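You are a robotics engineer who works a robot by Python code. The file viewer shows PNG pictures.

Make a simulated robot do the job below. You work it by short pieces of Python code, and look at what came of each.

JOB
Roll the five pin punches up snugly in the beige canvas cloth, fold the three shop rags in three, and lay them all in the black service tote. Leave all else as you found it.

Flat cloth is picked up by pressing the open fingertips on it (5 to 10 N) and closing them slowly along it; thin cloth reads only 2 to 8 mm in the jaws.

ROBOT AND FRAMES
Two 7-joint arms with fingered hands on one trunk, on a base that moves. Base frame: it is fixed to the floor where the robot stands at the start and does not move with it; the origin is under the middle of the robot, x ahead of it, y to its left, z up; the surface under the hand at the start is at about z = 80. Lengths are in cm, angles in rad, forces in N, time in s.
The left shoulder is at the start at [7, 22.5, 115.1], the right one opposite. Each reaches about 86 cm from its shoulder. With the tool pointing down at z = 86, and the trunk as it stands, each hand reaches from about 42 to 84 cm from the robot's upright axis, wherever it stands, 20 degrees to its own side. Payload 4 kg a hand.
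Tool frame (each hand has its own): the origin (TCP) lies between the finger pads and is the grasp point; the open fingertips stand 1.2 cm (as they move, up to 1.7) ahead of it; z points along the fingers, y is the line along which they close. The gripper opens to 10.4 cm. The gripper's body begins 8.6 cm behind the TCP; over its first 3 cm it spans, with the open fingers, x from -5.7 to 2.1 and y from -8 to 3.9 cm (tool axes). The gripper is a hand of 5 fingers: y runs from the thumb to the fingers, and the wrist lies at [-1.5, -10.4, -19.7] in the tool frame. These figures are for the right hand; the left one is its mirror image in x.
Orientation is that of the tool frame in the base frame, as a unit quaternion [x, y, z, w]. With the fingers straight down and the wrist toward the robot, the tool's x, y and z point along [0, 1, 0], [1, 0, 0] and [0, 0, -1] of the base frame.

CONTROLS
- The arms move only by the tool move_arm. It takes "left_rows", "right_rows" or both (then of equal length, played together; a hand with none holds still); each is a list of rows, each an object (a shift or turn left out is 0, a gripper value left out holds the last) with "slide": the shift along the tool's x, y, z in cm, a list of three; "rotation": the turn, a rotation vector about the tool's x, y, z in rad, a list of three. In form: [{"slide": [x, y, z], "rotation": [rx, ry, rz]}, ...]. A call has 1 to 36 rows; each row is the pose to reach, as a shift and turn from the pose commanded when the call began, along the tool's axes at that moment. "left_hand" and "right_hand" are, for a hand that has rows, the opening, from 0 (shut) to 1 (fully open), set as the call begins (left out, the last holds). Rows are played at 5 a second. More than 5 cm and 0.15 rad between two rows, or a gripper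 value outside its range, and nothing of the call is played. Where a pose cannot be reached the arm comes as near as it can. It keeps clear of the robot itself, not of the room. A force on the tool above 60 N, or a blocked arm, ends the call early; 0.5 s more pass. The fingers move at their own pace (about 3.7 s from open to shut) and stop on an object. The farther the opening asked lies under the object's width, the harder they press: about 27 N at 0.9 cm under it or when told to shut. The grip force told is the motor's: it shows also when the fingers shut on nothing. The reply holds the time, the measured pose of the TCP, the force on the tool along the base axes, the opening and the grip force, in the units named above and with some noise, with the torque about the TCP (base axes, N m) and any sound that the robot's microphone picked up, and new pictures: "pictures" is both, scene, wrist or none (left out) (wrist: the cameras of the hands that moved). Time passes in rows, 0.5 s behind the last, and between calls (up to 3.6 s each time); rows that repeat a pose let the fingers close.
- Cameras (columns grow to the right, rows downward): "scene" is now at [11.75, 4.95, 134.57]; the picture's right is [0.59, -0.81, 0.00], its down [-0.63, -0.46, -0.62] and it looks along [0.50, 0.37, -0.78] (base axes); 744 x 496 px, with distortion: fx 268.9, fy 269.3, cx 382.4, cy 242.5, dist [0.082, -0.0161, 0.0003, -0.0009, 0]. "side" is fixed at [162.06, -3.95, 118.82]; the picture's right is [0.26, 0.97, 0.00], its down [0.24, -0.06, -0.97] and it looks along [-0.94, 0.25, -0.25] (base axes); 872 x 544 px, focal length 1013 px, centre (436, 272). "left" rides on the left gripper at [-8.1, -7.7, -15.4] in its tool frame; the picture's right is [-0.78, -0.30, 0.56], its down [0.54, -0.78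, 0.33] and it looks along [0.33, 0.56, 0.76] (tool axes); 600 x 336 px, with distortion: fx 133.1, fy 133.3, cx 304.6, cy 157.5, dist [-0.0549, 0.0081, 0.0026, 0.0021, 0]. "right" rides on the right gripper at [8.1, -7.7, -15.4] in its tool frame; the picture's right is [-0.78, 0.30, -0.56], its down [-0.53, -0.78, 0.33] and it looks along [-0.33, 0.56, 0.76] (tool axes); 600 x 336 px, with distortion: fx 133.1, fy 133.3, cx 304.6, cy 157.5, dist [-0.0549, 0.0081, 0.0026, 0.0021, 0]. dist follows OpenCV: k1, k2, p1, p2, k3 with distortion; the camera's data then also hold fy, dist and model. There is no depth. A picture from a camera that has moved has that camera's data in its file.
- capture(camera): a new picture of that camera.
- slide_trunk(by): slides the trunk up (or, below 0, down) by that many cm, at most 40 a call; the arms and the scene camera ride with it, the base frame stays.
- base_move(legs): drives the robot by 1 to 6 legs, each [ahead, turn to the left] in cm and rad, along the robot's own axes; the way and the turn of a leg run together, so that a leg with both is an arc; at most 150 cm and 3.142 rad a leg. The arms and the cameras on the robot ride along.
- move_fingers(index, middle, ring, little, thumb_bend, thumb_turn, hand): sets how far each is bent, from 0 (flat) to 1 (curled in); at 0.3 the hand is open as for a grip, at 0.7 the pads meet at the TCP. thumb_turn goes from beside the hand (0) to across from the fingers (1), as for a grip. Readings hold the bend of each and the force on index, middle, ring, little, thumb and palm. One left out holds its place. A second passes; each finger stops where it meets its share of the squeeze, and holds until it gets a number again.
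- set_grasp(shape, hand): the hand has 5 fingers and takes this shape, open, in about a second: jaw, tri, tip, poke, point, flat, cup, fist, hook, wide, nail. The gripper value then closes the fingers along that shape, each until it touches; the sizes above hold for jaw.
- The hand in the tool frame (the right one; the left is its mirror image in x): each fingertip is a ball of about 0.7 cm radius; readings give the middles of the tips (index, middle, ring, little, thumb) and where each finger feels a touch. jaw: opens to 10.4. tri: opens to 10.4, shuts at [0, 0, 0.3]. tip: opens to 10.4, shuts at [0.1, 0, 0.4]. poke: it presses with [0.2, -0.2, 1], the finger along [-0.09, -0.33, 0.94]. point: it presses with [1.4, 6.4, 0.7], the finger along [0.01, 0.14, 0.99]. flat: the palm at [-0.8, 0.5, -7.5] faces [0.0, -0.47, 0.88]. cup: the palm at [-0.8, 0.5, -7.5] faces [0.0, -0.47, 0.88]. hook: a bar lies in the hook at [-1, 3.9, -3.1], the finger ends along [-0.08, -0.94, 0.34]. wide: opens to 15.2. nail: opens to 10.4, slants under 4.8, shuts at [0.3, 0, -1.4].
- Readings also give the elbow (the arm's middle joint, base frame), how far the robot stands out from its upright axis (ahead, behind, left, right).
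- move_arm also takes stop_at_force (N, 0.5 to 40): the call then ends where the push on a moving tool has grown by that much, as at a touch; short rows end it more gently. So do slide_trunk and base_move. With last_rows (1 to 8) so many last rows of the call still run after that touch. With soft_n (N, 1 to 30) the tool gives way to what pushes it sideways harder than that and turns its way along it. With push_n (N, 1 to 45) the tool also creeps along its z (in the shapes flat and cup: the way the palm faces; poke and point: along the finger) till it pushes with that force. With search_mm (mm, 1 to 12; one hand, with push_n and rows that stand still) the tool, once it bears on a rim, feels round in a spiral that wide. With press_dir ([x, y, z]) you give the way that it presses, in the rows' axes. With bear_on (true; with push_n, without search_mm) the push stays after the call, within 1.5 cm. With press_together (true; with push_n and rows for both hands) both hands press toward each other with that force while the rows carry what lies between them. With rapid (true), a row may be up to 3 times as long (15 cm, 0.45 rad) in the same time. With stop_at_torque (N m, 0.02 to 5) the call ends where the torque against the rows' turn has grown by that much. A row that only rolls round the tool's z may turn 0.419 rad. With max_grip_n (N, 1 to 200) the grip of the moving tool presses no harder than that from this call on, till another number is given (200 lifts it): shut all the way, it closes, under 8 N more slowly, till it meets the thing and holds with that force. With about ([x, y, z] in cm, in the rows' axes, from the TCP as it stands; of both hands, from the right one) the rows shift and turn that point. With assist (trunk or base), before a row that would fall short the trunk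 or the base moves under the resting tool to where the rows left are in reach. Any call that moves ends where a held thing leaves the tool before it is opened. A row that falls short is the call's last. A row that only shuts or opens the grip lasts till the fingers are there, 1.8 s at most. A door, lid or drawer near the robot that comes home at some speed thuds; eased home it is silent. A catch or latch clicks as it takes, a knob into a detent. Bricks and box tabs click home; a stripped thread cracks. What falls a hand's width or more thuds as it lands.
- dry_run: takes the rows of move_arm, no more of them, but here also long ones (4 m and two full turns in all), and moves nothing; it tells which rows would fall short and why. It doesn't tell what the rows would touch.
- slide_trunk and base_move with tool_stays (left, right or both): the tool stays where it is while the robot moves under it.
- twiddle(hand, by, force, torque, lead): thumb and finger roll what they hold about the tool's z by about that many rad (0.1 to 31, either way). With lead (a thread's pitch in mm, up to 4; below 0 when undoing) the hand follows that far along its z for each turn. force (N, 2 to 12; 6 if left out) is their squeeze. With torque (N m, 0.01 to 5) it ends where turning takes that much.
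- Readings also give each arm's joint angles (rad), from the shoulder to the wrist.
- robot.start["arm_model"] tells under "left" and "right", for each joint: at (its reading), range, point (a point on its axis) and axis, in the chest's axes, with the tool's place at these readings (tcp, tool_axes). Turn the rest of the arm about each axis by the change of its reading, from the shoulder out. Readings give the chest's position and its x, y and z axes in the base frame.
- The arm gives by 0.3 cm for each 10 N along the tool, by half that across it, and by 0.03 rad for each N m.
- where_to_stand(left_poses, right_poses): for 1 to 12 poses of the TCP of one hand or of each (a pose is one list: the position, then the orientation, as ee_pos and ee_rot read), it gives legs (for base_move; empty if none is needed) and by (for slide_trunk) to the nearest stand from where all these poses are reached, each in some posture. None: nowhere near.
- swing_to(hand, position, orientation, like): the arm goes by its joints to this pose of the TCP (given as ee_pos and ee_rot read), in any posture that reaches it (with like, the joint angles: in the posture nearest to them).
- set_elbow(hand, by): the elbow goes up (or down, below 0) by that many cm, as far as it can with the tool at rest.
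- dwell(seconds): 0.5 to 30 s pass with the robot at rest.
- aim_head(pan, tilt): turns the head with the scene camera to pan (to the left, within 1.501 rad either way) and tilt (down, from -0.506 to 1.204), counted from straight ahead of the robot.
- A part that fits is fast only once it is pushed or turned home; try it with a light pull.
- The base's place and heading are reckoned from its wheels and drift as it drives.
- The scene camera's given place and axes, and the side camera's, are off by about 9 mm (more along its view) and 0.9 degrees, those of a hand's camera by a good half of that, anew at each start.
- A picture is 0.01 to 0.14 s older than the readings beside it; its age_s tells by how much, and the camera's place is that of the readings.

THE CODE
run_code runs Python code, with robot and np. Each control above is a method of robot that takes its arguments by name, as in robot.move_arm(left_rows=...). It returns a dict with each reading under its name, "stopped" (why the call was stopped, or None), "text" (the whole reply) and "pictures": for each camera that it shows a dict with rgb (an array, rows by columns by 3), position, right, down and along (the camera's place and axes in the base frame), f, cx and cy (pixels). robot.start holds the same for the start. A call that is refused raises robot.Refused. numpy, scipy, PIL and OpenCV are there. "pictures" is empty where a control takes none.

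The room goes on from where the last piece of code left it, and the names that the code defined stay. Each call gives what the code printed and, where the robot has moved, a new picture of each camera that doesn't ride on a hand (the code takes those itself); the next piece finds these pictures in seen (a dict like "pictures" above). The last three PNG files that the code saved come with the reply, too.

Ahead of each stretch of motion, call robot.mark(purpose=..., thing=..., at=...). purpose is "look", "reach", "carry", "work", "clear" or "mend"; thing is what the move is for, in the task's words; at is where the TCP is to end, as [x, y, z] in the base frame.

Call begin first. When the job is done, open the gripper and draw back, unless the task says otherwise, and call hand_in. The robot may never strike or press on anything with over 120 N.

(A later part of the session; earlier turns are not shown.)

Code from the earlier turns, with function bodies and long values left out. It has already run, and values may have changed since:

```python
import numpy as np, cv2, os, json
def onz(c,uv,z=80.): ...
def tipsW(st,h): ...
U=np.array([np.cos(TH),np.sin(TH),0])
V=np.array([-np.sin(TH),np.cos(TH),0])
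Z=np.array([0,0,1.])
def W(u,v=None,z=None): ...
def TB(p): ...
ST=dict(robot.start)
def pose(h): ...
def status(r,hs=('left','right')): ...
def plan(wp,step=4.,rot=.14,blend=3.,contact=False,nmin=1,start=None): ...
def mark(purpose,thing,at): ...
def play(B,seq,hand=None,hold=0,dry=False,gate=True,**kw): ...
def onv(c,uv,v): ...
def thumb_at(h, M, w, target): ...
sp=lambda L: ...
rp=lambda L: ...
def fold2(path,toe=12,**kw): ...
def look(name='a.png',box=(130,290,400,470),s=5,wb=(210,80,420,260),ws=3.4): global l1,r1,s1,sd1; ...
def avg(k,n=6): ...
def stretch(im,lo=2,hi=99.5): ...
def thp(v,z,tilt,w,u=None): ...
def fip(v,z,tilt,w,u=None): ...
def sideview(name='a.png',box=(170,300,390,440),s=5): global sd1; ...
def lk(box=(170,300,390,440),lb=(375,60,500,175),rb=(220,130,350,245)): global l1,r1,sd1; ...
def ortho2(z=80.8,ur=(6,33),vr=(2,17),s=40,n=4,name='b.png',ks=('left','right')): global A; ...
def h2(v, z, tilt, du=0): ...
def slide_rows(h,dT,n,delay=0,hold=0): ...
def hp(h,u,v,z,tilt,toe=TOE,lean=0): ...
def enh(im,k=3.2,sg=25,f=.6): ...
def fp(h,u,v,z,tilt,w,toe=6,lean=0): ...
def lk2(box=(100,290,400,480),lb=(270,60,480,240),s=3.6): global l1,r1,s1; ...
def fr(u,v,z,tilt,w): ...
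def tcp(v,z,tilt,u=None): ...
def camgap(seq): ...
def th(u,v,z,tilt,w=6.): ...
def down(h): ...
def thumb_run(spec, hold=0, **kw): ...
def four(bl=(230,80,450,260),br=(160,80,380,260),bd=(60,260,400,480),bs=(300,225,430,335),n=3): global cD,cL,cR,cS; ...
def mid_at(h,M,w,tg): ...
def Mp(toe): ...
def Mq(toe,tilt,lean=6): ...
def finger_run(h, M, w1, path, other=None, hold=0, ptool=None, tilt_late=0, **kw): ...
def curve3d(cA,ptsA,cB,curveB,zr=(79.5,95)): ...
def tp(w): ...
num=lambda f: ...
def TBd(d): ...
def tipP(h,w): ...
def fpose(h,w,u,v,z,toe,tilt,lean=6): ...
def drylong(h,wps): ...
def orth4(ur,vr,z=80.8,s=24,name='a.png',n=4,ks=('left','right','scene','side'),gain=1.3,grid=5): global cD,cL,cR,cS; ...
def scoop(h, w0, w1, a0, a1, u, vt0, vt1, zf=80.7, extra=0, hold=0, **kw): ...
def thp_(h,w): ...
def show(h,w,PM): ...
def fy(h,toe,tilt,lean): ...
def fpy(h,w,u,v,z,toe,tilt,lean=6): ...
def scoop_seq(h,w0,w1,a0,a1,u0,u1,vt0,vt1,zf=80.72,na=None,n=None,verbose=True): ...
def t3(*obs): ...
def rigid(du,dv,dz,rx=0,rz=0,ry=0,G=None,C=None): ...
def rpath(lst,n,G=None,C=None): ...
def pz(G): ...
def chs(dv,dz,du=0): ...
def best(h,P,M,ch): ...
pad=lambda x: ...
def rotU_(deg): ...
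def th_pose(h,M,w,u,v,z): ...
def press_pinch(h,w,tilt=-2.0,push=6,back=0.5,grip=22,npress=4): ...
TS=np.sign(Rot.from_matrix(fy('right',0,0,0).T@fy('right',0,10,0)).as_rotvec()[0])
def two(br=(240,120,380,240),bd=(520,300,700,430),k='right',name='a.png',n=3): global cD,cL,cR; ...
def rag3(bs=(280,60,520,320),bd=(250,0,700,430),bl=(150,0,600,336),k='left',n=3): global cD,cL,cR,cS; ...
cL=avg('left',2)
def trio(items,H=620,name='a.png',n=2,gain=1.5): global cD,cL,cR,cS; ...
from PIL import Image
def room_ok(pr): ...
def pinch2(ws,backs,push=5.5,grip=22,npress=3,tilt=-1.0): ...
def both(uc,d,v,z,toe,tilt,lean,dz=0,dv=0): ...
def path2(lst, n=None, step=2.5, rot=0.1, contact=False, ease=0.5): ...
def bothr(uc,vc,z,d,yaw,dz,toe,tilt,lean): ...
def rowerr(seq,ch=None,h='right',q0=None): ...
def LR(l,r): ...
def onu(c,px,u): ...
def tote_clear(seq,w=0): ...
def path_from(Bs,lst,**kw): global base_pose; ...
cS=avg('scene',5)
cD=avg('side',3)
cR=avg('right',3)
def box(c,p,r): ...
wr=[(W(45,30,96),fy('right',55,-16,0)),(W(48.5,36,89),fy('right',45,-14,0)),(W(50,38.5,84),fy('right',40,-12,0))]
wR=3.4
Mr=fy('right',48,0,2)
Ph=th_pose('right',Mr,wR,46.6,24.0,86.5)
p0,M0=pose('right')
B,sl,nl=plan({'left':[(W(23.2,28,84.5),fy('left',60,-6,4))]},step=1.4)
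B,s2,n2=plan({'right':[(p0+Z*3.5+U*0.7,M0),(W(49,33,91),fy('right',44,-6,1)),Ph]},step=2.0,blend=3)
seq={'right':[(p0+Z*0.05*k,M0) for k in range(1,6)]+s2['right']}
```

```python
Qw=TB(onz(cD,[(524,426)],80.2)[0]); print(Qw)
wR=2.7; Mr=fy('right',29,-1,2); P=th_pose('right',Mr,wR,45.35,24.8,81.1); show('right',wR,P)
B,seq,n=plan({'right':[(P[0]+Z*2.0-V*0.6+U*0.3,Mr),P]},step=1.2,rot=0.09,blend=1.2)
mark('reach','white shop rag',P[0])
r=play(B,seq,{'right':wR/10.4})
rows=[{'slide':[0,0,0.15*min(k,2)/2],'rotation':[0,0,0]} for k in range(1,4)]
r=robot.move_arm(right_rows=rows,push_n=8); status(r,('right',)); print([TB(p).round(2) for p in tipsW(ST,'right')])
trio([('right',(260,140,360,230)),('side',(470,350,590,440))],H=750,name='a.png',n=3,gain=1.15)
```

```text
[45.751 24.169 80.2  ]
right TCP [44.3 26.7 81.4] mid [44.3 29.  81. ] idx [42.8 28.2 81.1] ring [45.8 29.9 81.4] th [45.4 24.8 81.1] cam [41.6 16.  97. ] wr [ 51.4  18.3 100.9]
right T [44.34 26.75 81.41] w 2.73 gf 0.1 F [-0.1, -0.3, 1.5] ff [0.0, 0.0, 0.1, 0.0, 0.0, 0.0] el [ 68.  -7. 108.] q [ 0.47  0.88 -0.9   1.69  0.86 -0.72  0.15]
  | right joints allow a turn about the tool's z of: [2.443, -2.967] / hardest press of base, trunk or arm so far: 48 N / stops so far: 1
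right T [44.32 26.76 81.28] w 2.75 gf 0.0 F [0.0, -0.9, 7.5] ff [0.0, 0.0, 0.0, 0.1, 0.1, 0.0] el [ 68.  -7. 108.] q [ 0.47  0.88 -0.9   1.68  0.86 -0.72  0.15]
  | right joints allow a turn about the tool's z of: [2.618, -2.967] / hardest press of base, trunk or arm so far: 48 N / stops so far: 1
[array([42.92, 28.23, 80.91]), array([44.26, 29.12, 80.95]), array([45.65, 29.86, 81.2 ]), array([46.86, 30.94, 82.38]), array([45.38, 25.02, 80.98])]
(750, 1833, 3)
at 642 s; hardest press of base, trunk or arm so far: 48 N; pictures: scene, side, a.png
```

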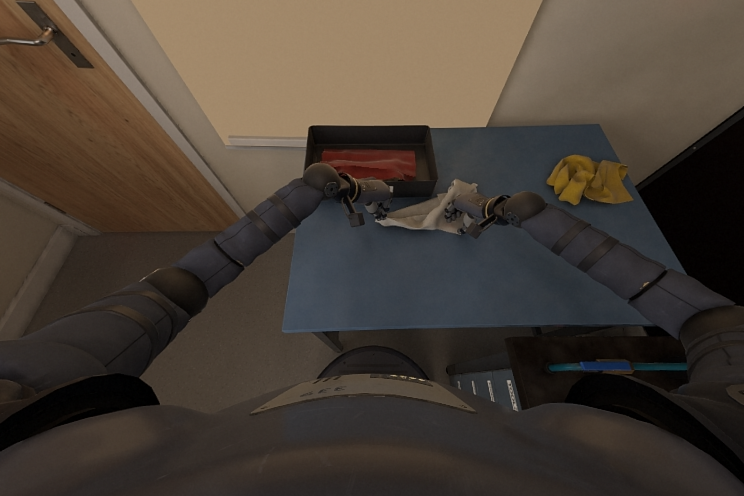

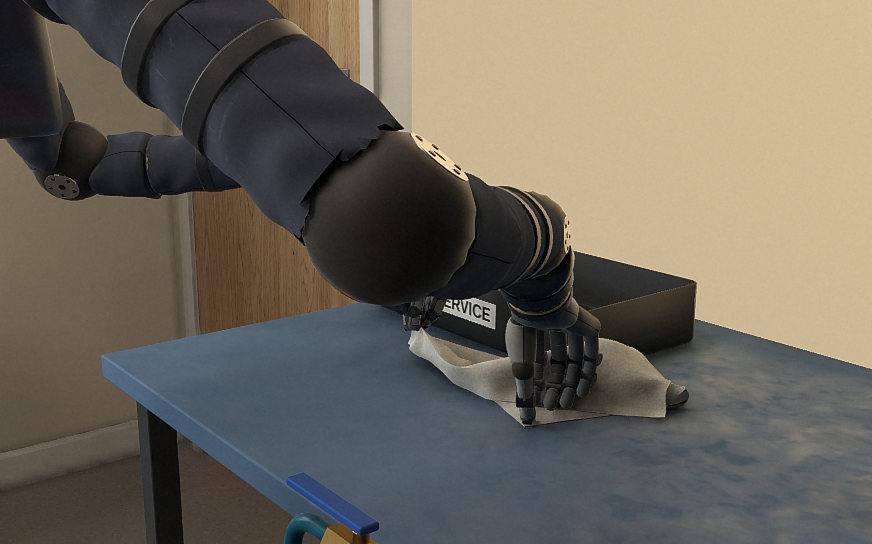

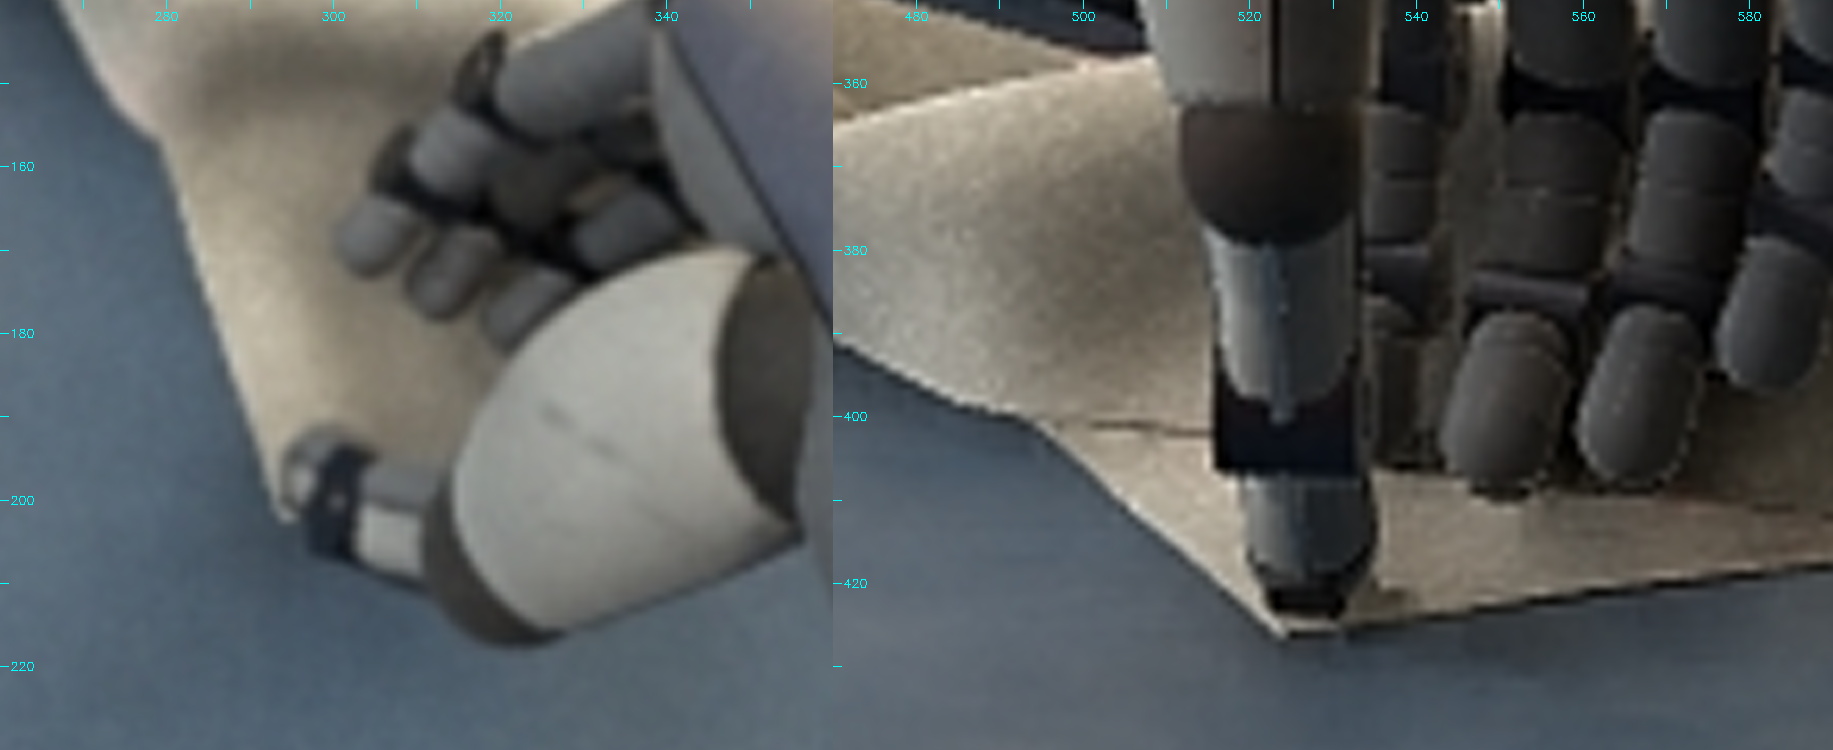

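```python
cS=avg('scene',3); cD=avg('side',3); cL=avg('left',3); cR=avg('right',3)
Image.fromarray(np.asarray(cS['rgb']).astype(np.uint8)).resize((1488,992),Image.LANCZOS).save('s.png')
Image.fromarray(np.asarray(cD['rgb']).astype(np.uint8)).resize((1744,1088),Image.LANCZOS).save('d.png')
Image.fromarray(np.asarray(cR['rgb']).astype(np.uint8)).resize((1500,840),Image.LANCZOS).save('r.png')
```

```text
at 642 s; hardest press of base, trunk or arm so far: 48 N; pictures: s.png, d.png, r.png
```

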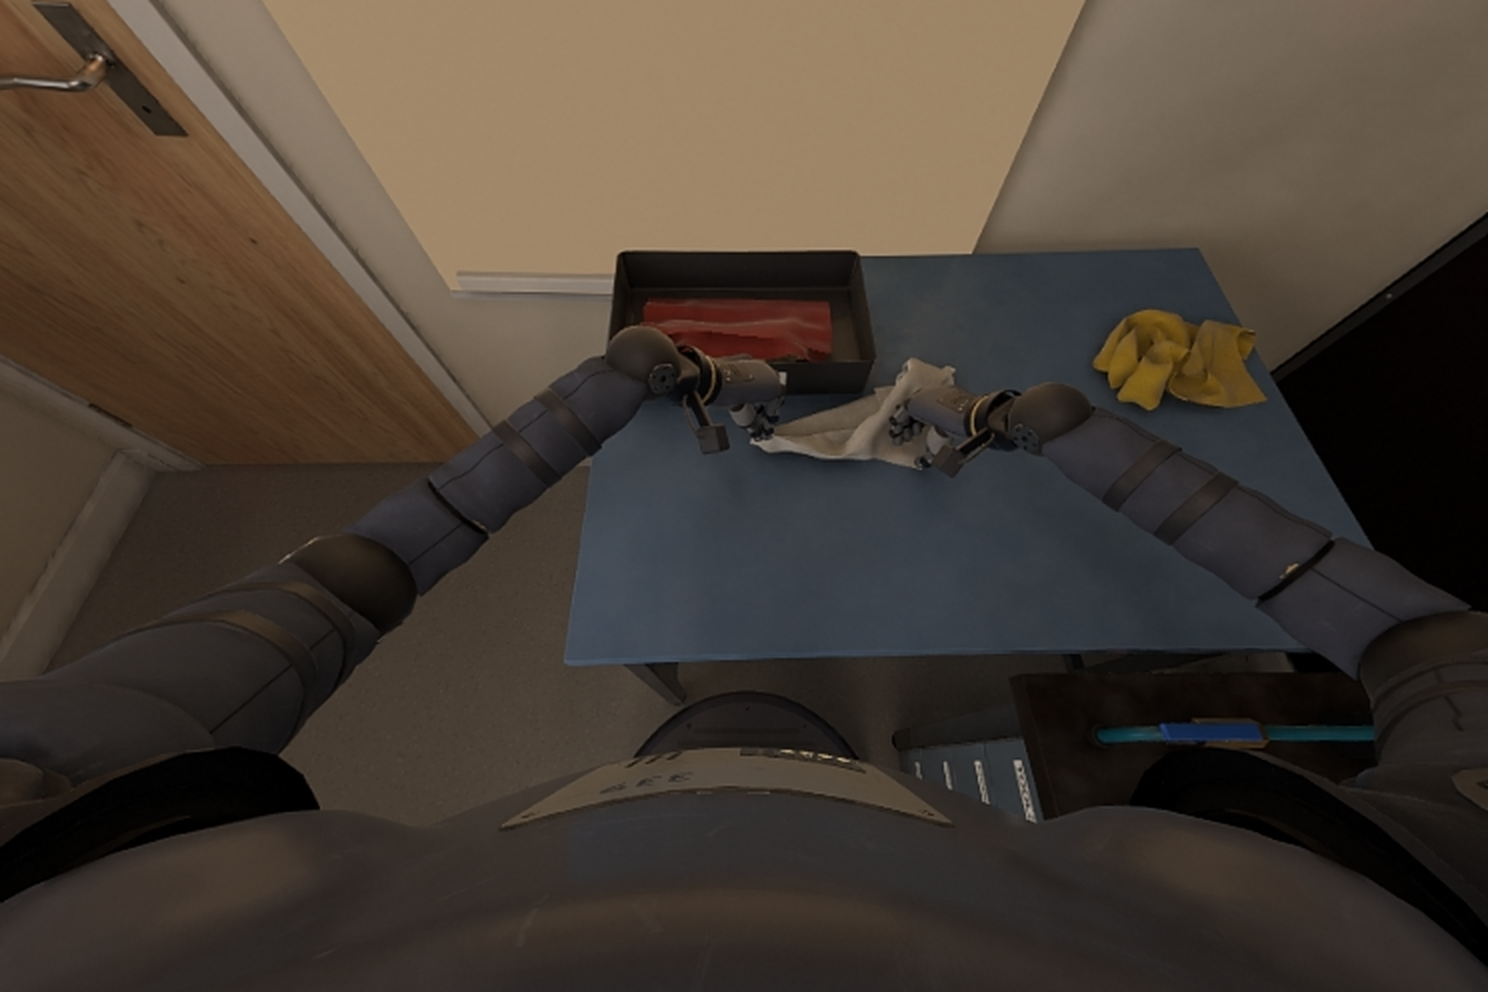

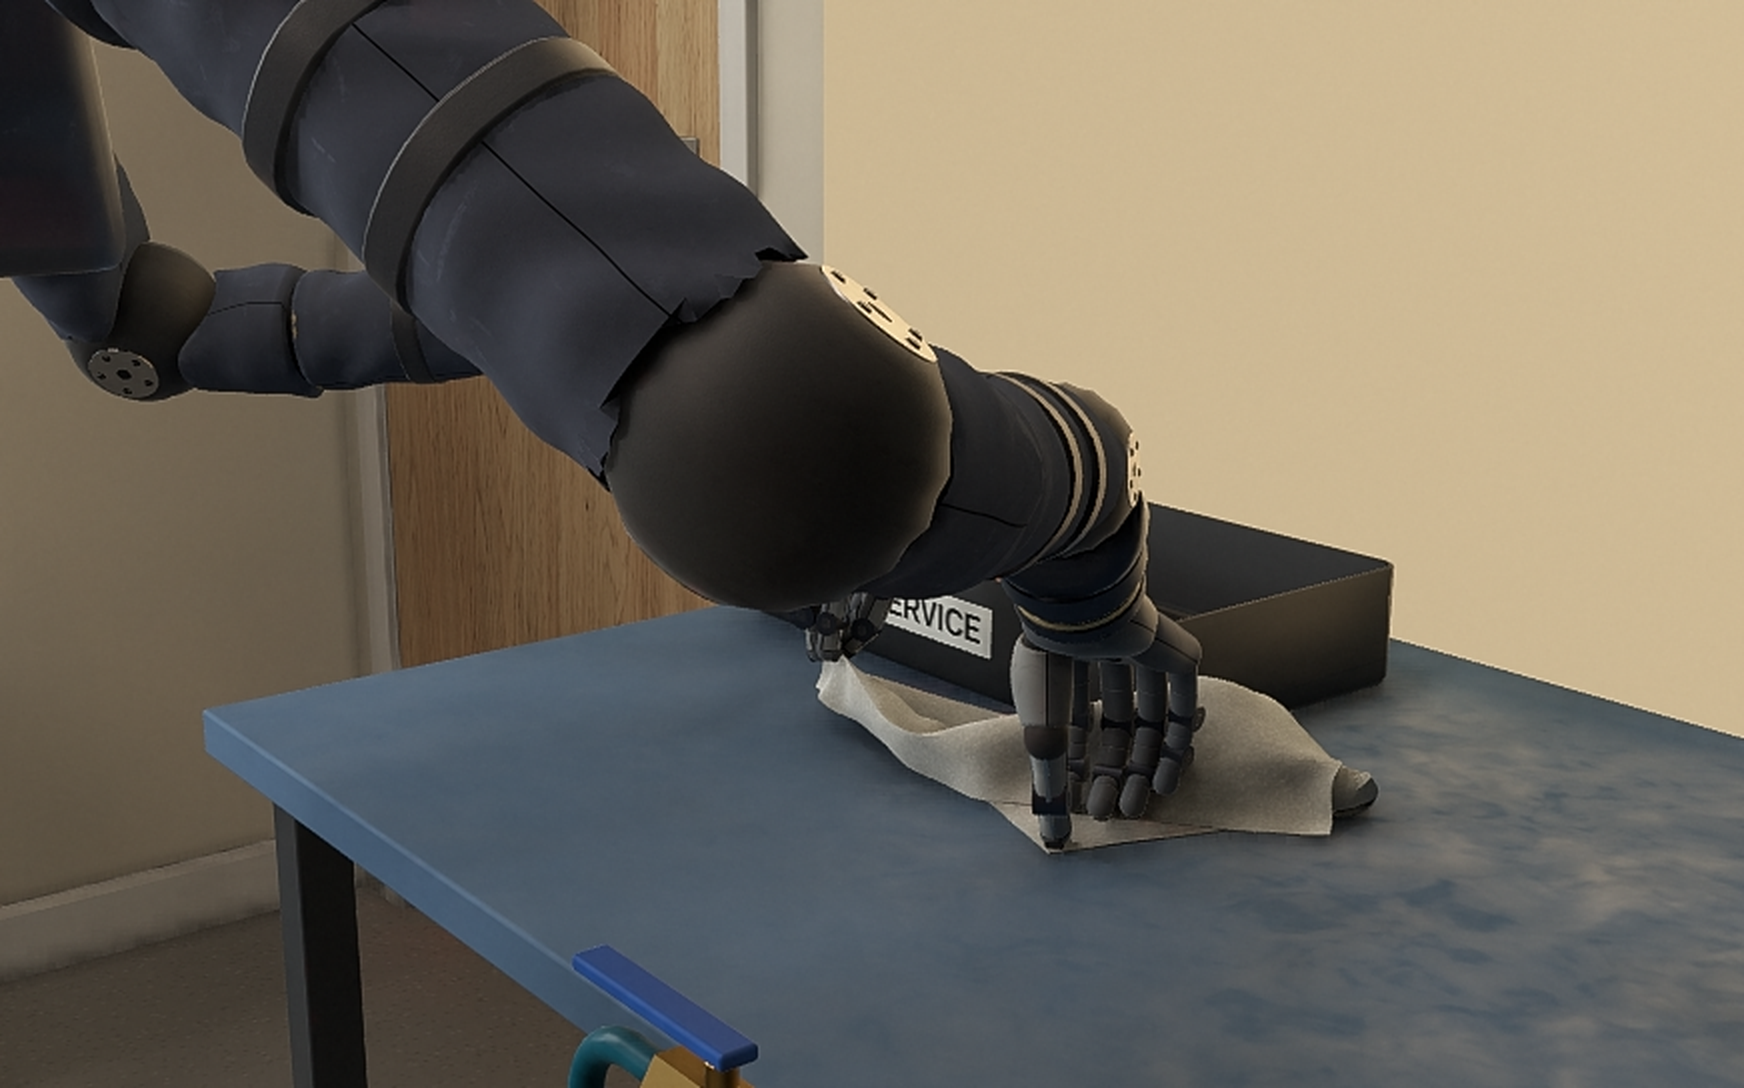

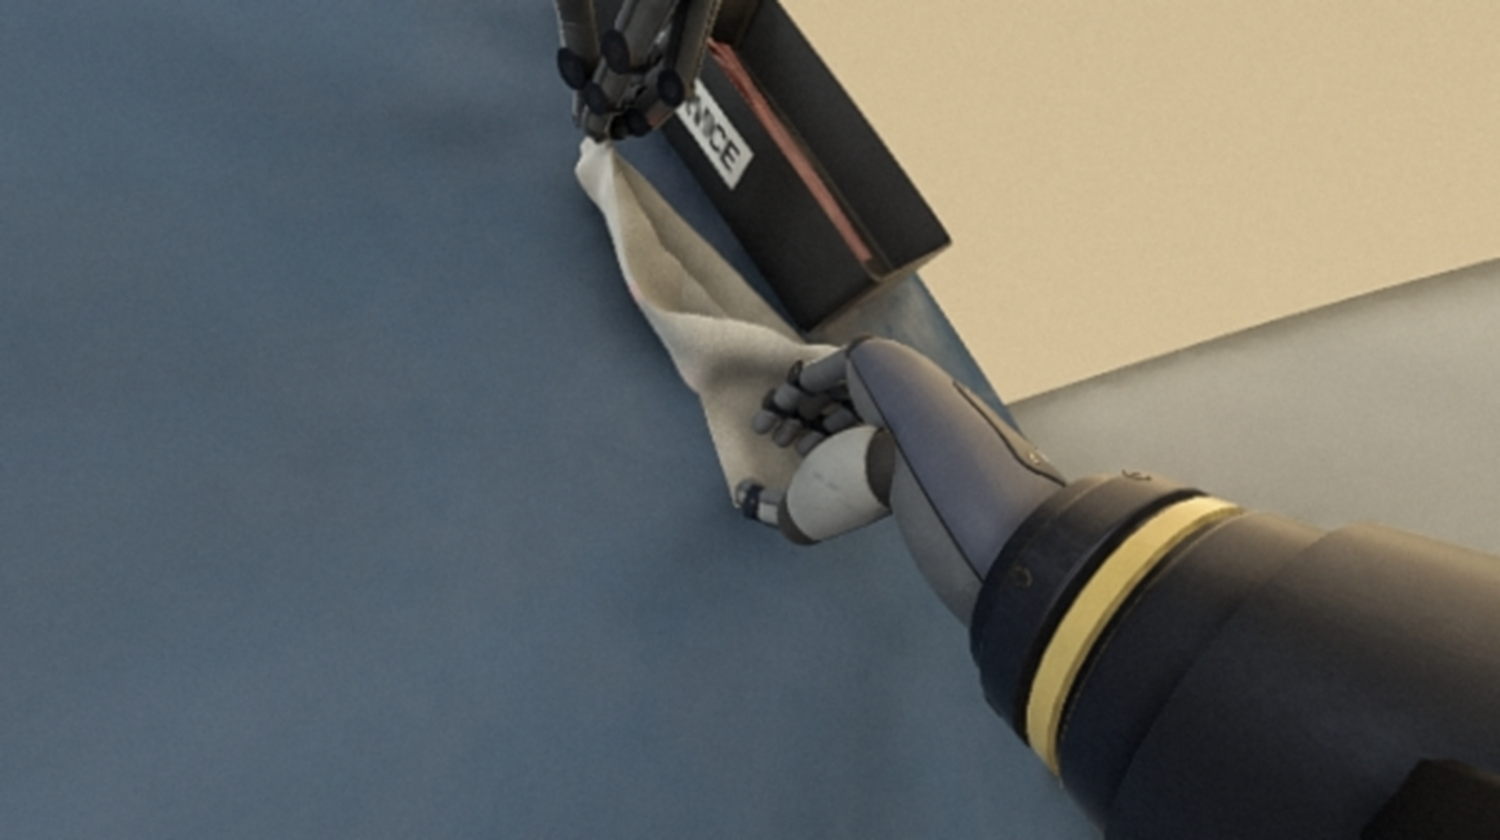

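```python
mark('reach','white shop rag',W(44.6,26,81.3))
rows=[{'slide':[0,-0.35*min(2.75,0.56*k),0],'rotation':[np.radians(-1.5)*TS,0,0]} for k in range(1,10)]
r=robot.move_arm(right_rows=rows,right_hand=0.0,push_n=8,max_grip_n=18); status(r)
cD=avg('side',2); cR=avg('right',2); cL=avg('left',2)
P=ST['right_ee_pos']
trio([('side',box(cD,P,60)),('right',box(cR,P,45)),('left',box(cL,P,45))],H=600)
```

```text
left T [23.2  27.94 84.55] w 0.0 gf 18.2 F [-1.8, 0.3, 1.6] ff [0.1, 0.1, 0.0, 0.0, 0.0, 0.0] el [-11.   2. 101.] q [ 0.57  0.33 -0.87  1.53  0.88 -0.96 -0.27]
right T [44.71 26.03 81.27] w 0.0 gf 18.0 F [-0.6, 0.7, 7.5] ff [0.0, 0.0, 0.1, 0.0, 0.0, 0.1] el [ 68.  -8. 108.] q [ 0.43  0.9  -0.89  1.72  0.84 -0.67  0.17]
  | right joints allow a turn about the tool's z of: [2.618, -2.967] / hardest press of base, trunk or arm so far: 48 N / stops so far: 1
(600, 1800, 3)
at 645 s; hardest press of base, trunk or arm so far: 48 N; pictures: scene, side, a.png
```

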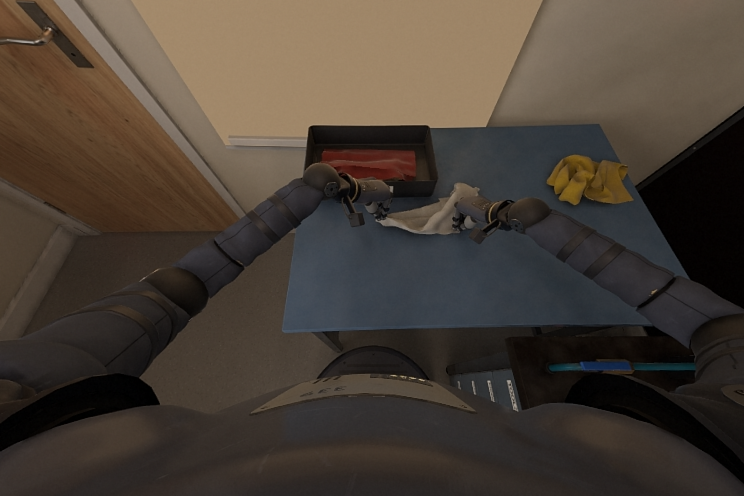

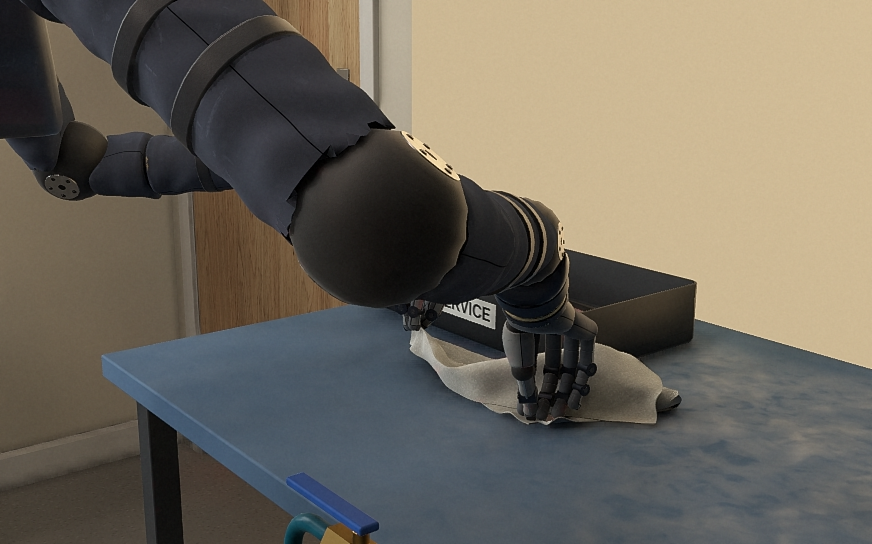

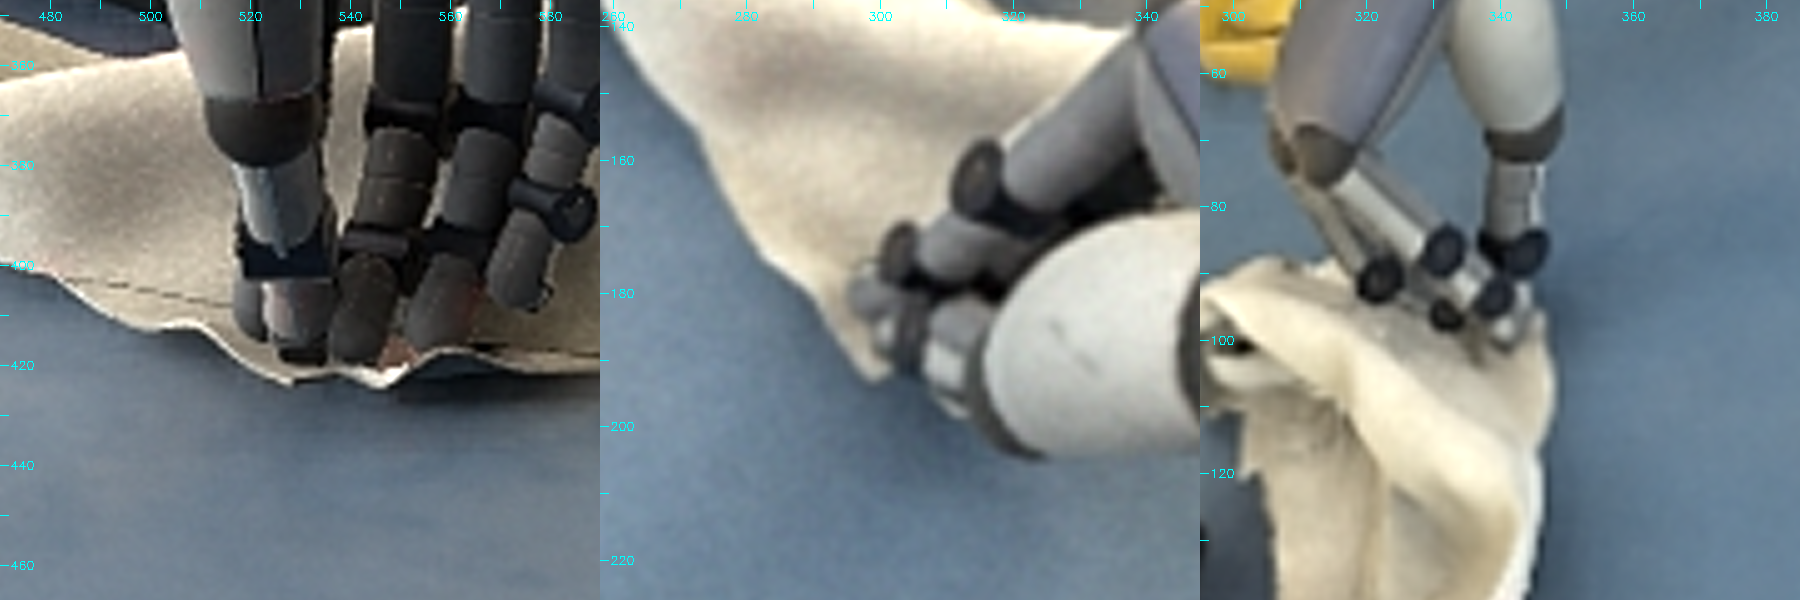

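```python
mark('work','white shop rag',W(43.5,26,90))
B,seq,n=path2([LR((23.1,27.8,85.5,56,-8,4),(44.7,26,83.3,29,-3,2)),LR((22.4,27,90,44,-14,5),(43.6,26,90,28,-12,4))],contact=True,step=1.4,rot=0.08)
print(n); r=play(B,seq)
cD=avg('side',2); cR=avg('right',2); cL=avg('left',2)
P=ST['right_ee_pos']
trio([('side',box(cD,P-Z*3,120)),('right',box(cR,P,70)),('left',box(cL,P,70))],H=640)
```

```text
8
left T [22.38 27.05 90.  ] w 0.0 gf 17.8 F [-0.2, -0.9, 2.3] ff [0.0, 0.0, 0.0, 0.0, 0.0, 0.1] el [-12.  -2.  99.] q [ 0.43  0.37 -0.75  1.82  0.58 -0.98  0.11]
right T [43.68 25.87 89.85] w 0.0 gf 2.9 F [0.5, -0.5, 0.5] ff [0.1, 0.0, 0.0, 0.0, 0.0, 0.1] el [ 71. -11. 111.] q [ 0.39  1.04 -0.78  1.94  0.86 -0.62  0.27]
  | left joints allow a turn about the tool's z of: [3.316, -1.047] / right joints allow a turn about the tool's z of: [2.094, -3.316] / hardest press of base, trunk or arm so far: 48 N / stops so far: 1
(640, 1920, 3)
at 647 s; hardest press of base, trunk or arm so far: 48 N; pictures: scene, side, a.png
```

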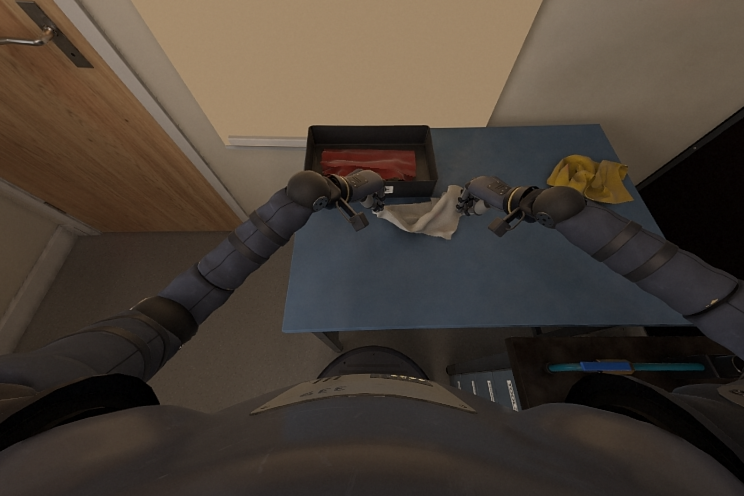

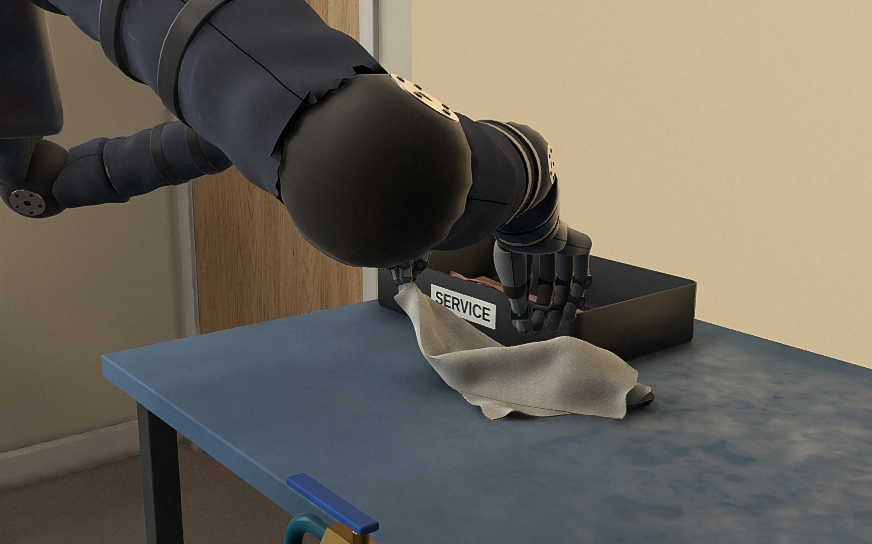

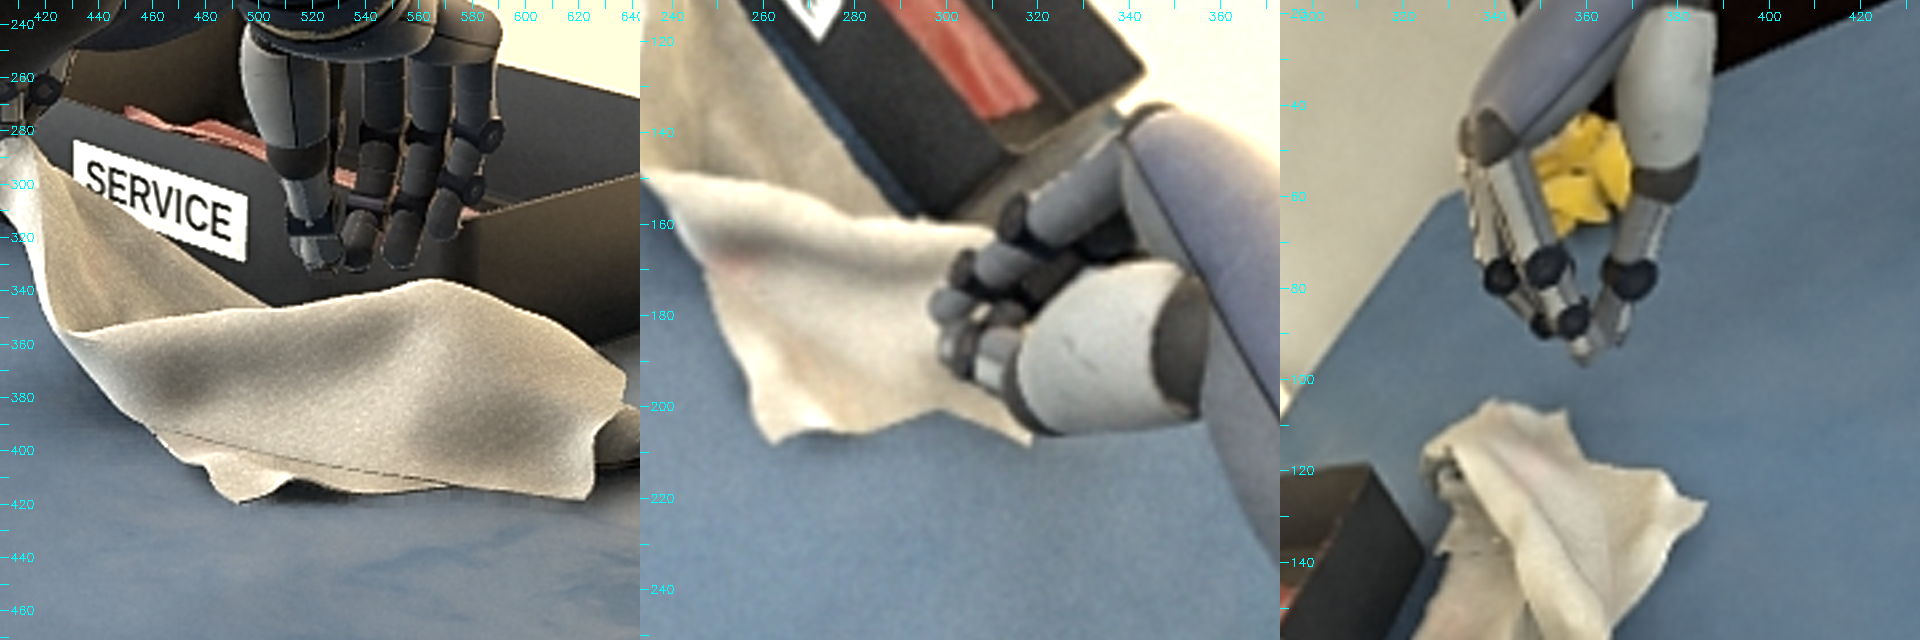

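```python
orth4((18,58),(16,46),z=80.6,s=22,name='a.png',n=4)
trio([('side',(390,270,670,440)),('right',(170,100,350,230))],H=620,name='b.png',n=4,gain=1.2)
trio([('scene',(365,170,495,250)),('left',(290,90,400,200))],H=620,name='c.png',n=5,gain=1.3)
```

```text
(620, 1879, 3)
(620, 1627, 3)
at 647 s; hardest press of base, trunk or arm so far: 48 N; pictures: a.png, b.png, c.png
```

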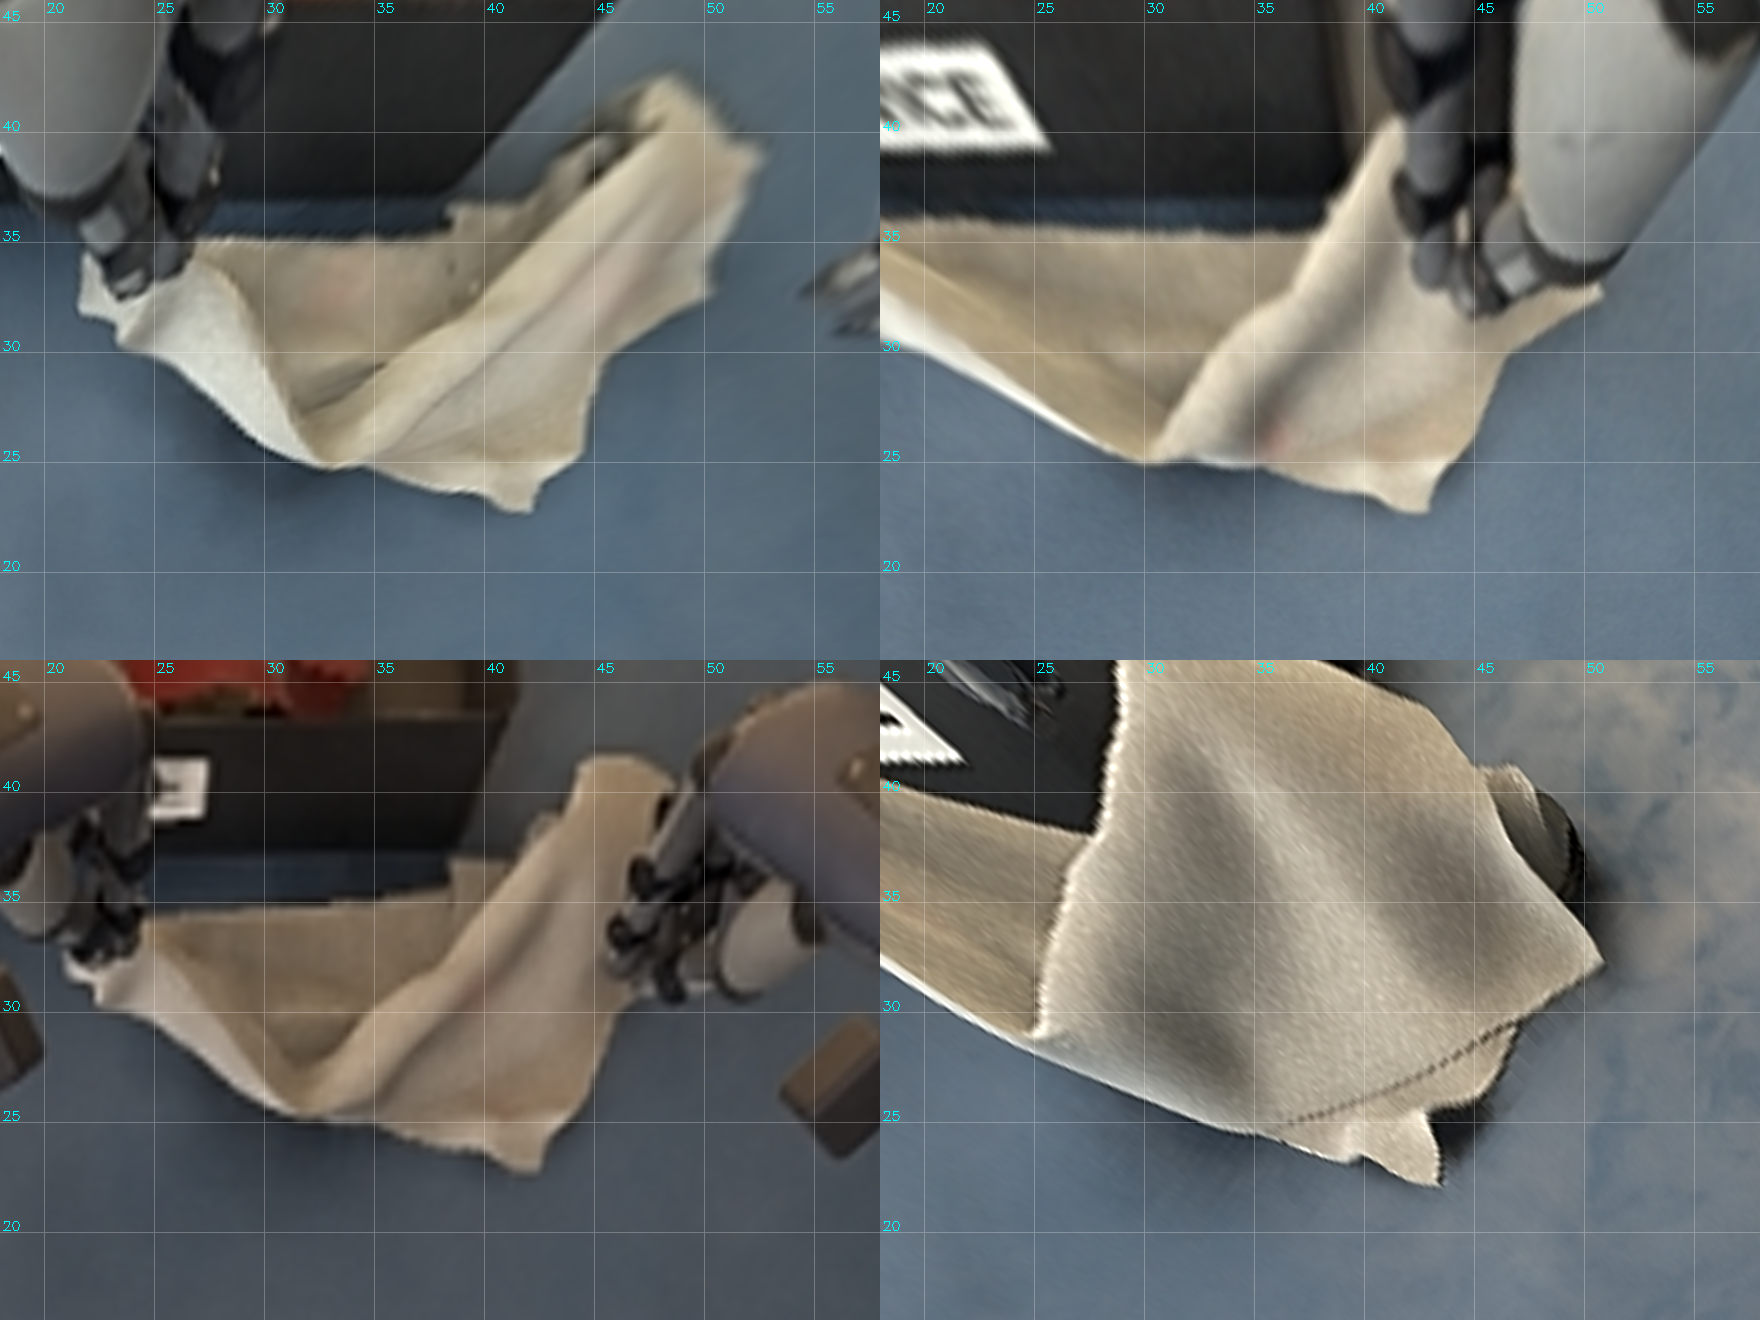

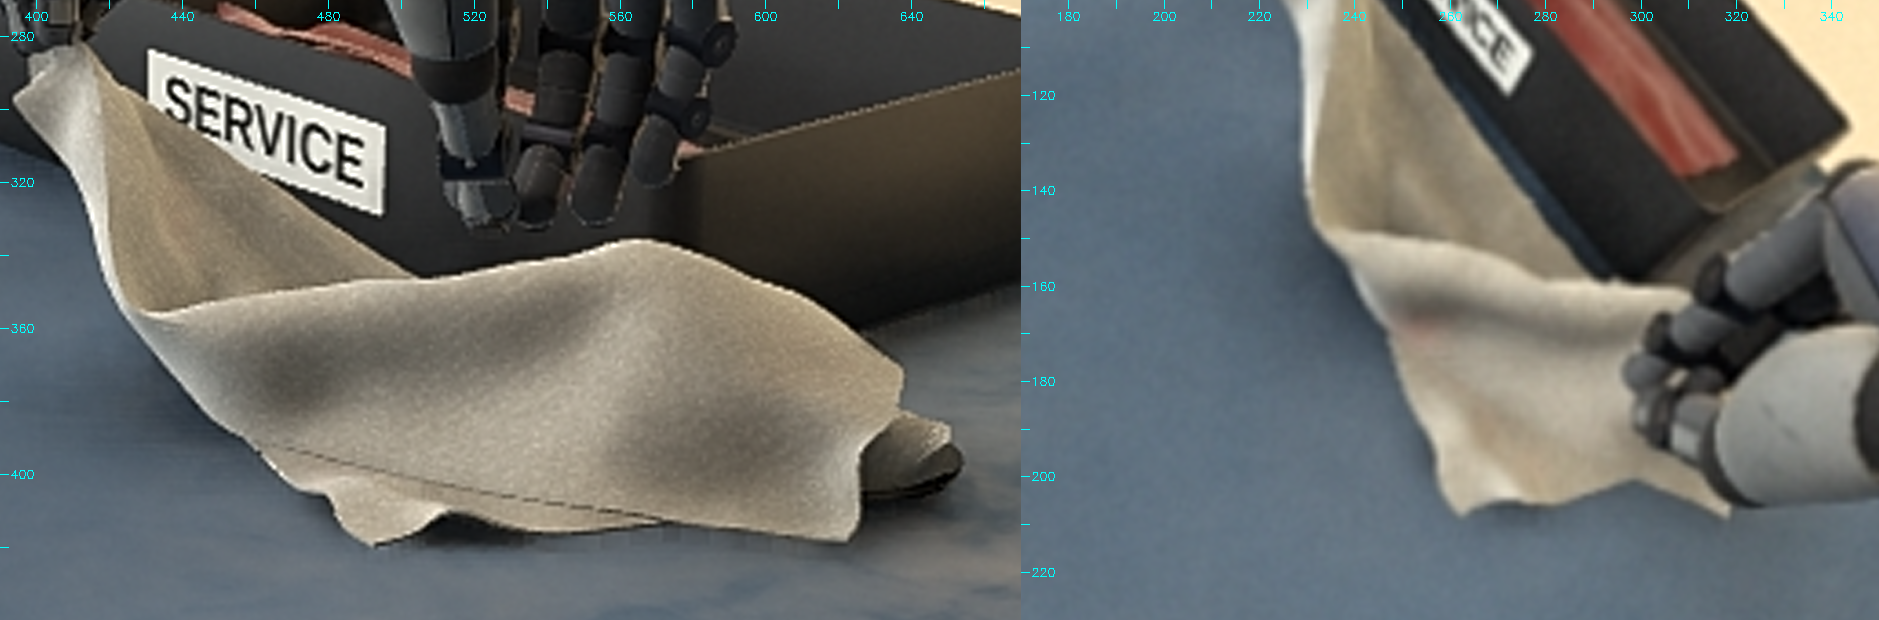

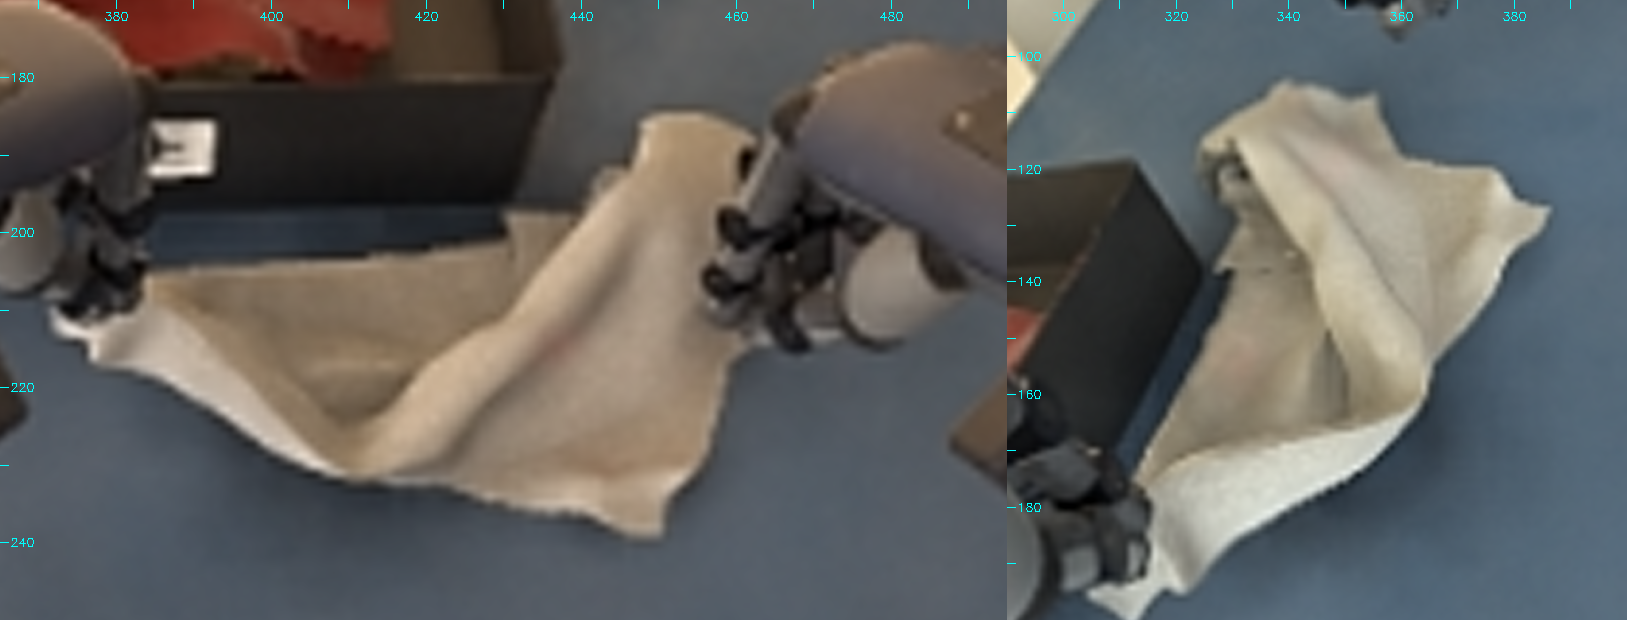

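```python
print(t3((cD,(492.3,419)),(cL,(386,127)),(cR,(262.3,208)),(cS,(450,239))))
for c,px in ((cL,(386,127)),(cR,(262.3,208)),(cS,(450,239)),(cD,(492.3,419))): print(TB(onz(c,np.array([px]),80.4)[0]).round(2))
print('ridge R',t3((cD,(512,410)),(cL,(376.5,120)),(cS,(455,231))))
print('ridge L',t3((cD,(480,405)),(cL,(378,133.5)),(cS,(443,235.5))))
print('S',t3((cD,(623,418)),(cL,(355.5,106.5)),(cR,(318.5,208.5))))
M=fy('right',0,-1,2); w=3.4
PM=th_pose('right',M,w,42.1,23.3,82.2); show('right',w,PM)
B,seq,n=plan({'right':[(PM[0]+Z*2.5,M),PM]},step=2.0,rot=0.1,blend=2)
play(B,seq,dry=True)
```

```text
[42.6 23.  80.1]
[42.24 22.86 80.4 ]
[42.9 22.9 80.4]
[42.47 22.91 80.4 ]
[42.94 22.58 80.4 ]
ridge R [43.7 24.8 81.2]
ridge L [40.2 23.7 80.8]
S [50.8 32.7 80.4]
right TCP [42.1 25.8 82.5] mid [43.2 28.2 82.1] idx [41.5 28.2 82.2] ring [44.9 28.2 82.5] th [42.1 23.3 82.2] cam [34.6 17.8 98.1] wr [ 44.3  15.  102. ]
 pred right n 8 err 0.0 margin 0.55 q [ 0.3   0.71 -0.73  1.87  0.28 -1.09  0.83] elbow end [ 64.  -9. 103.] min [ 64. -10. 103.] max [ 70.  -9. 110.]
 dry: None | every row is in reach
8 (seq)
at 647 s; hardest press of base, trunk or arm so far: 48 N; pictures: scene, side
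```

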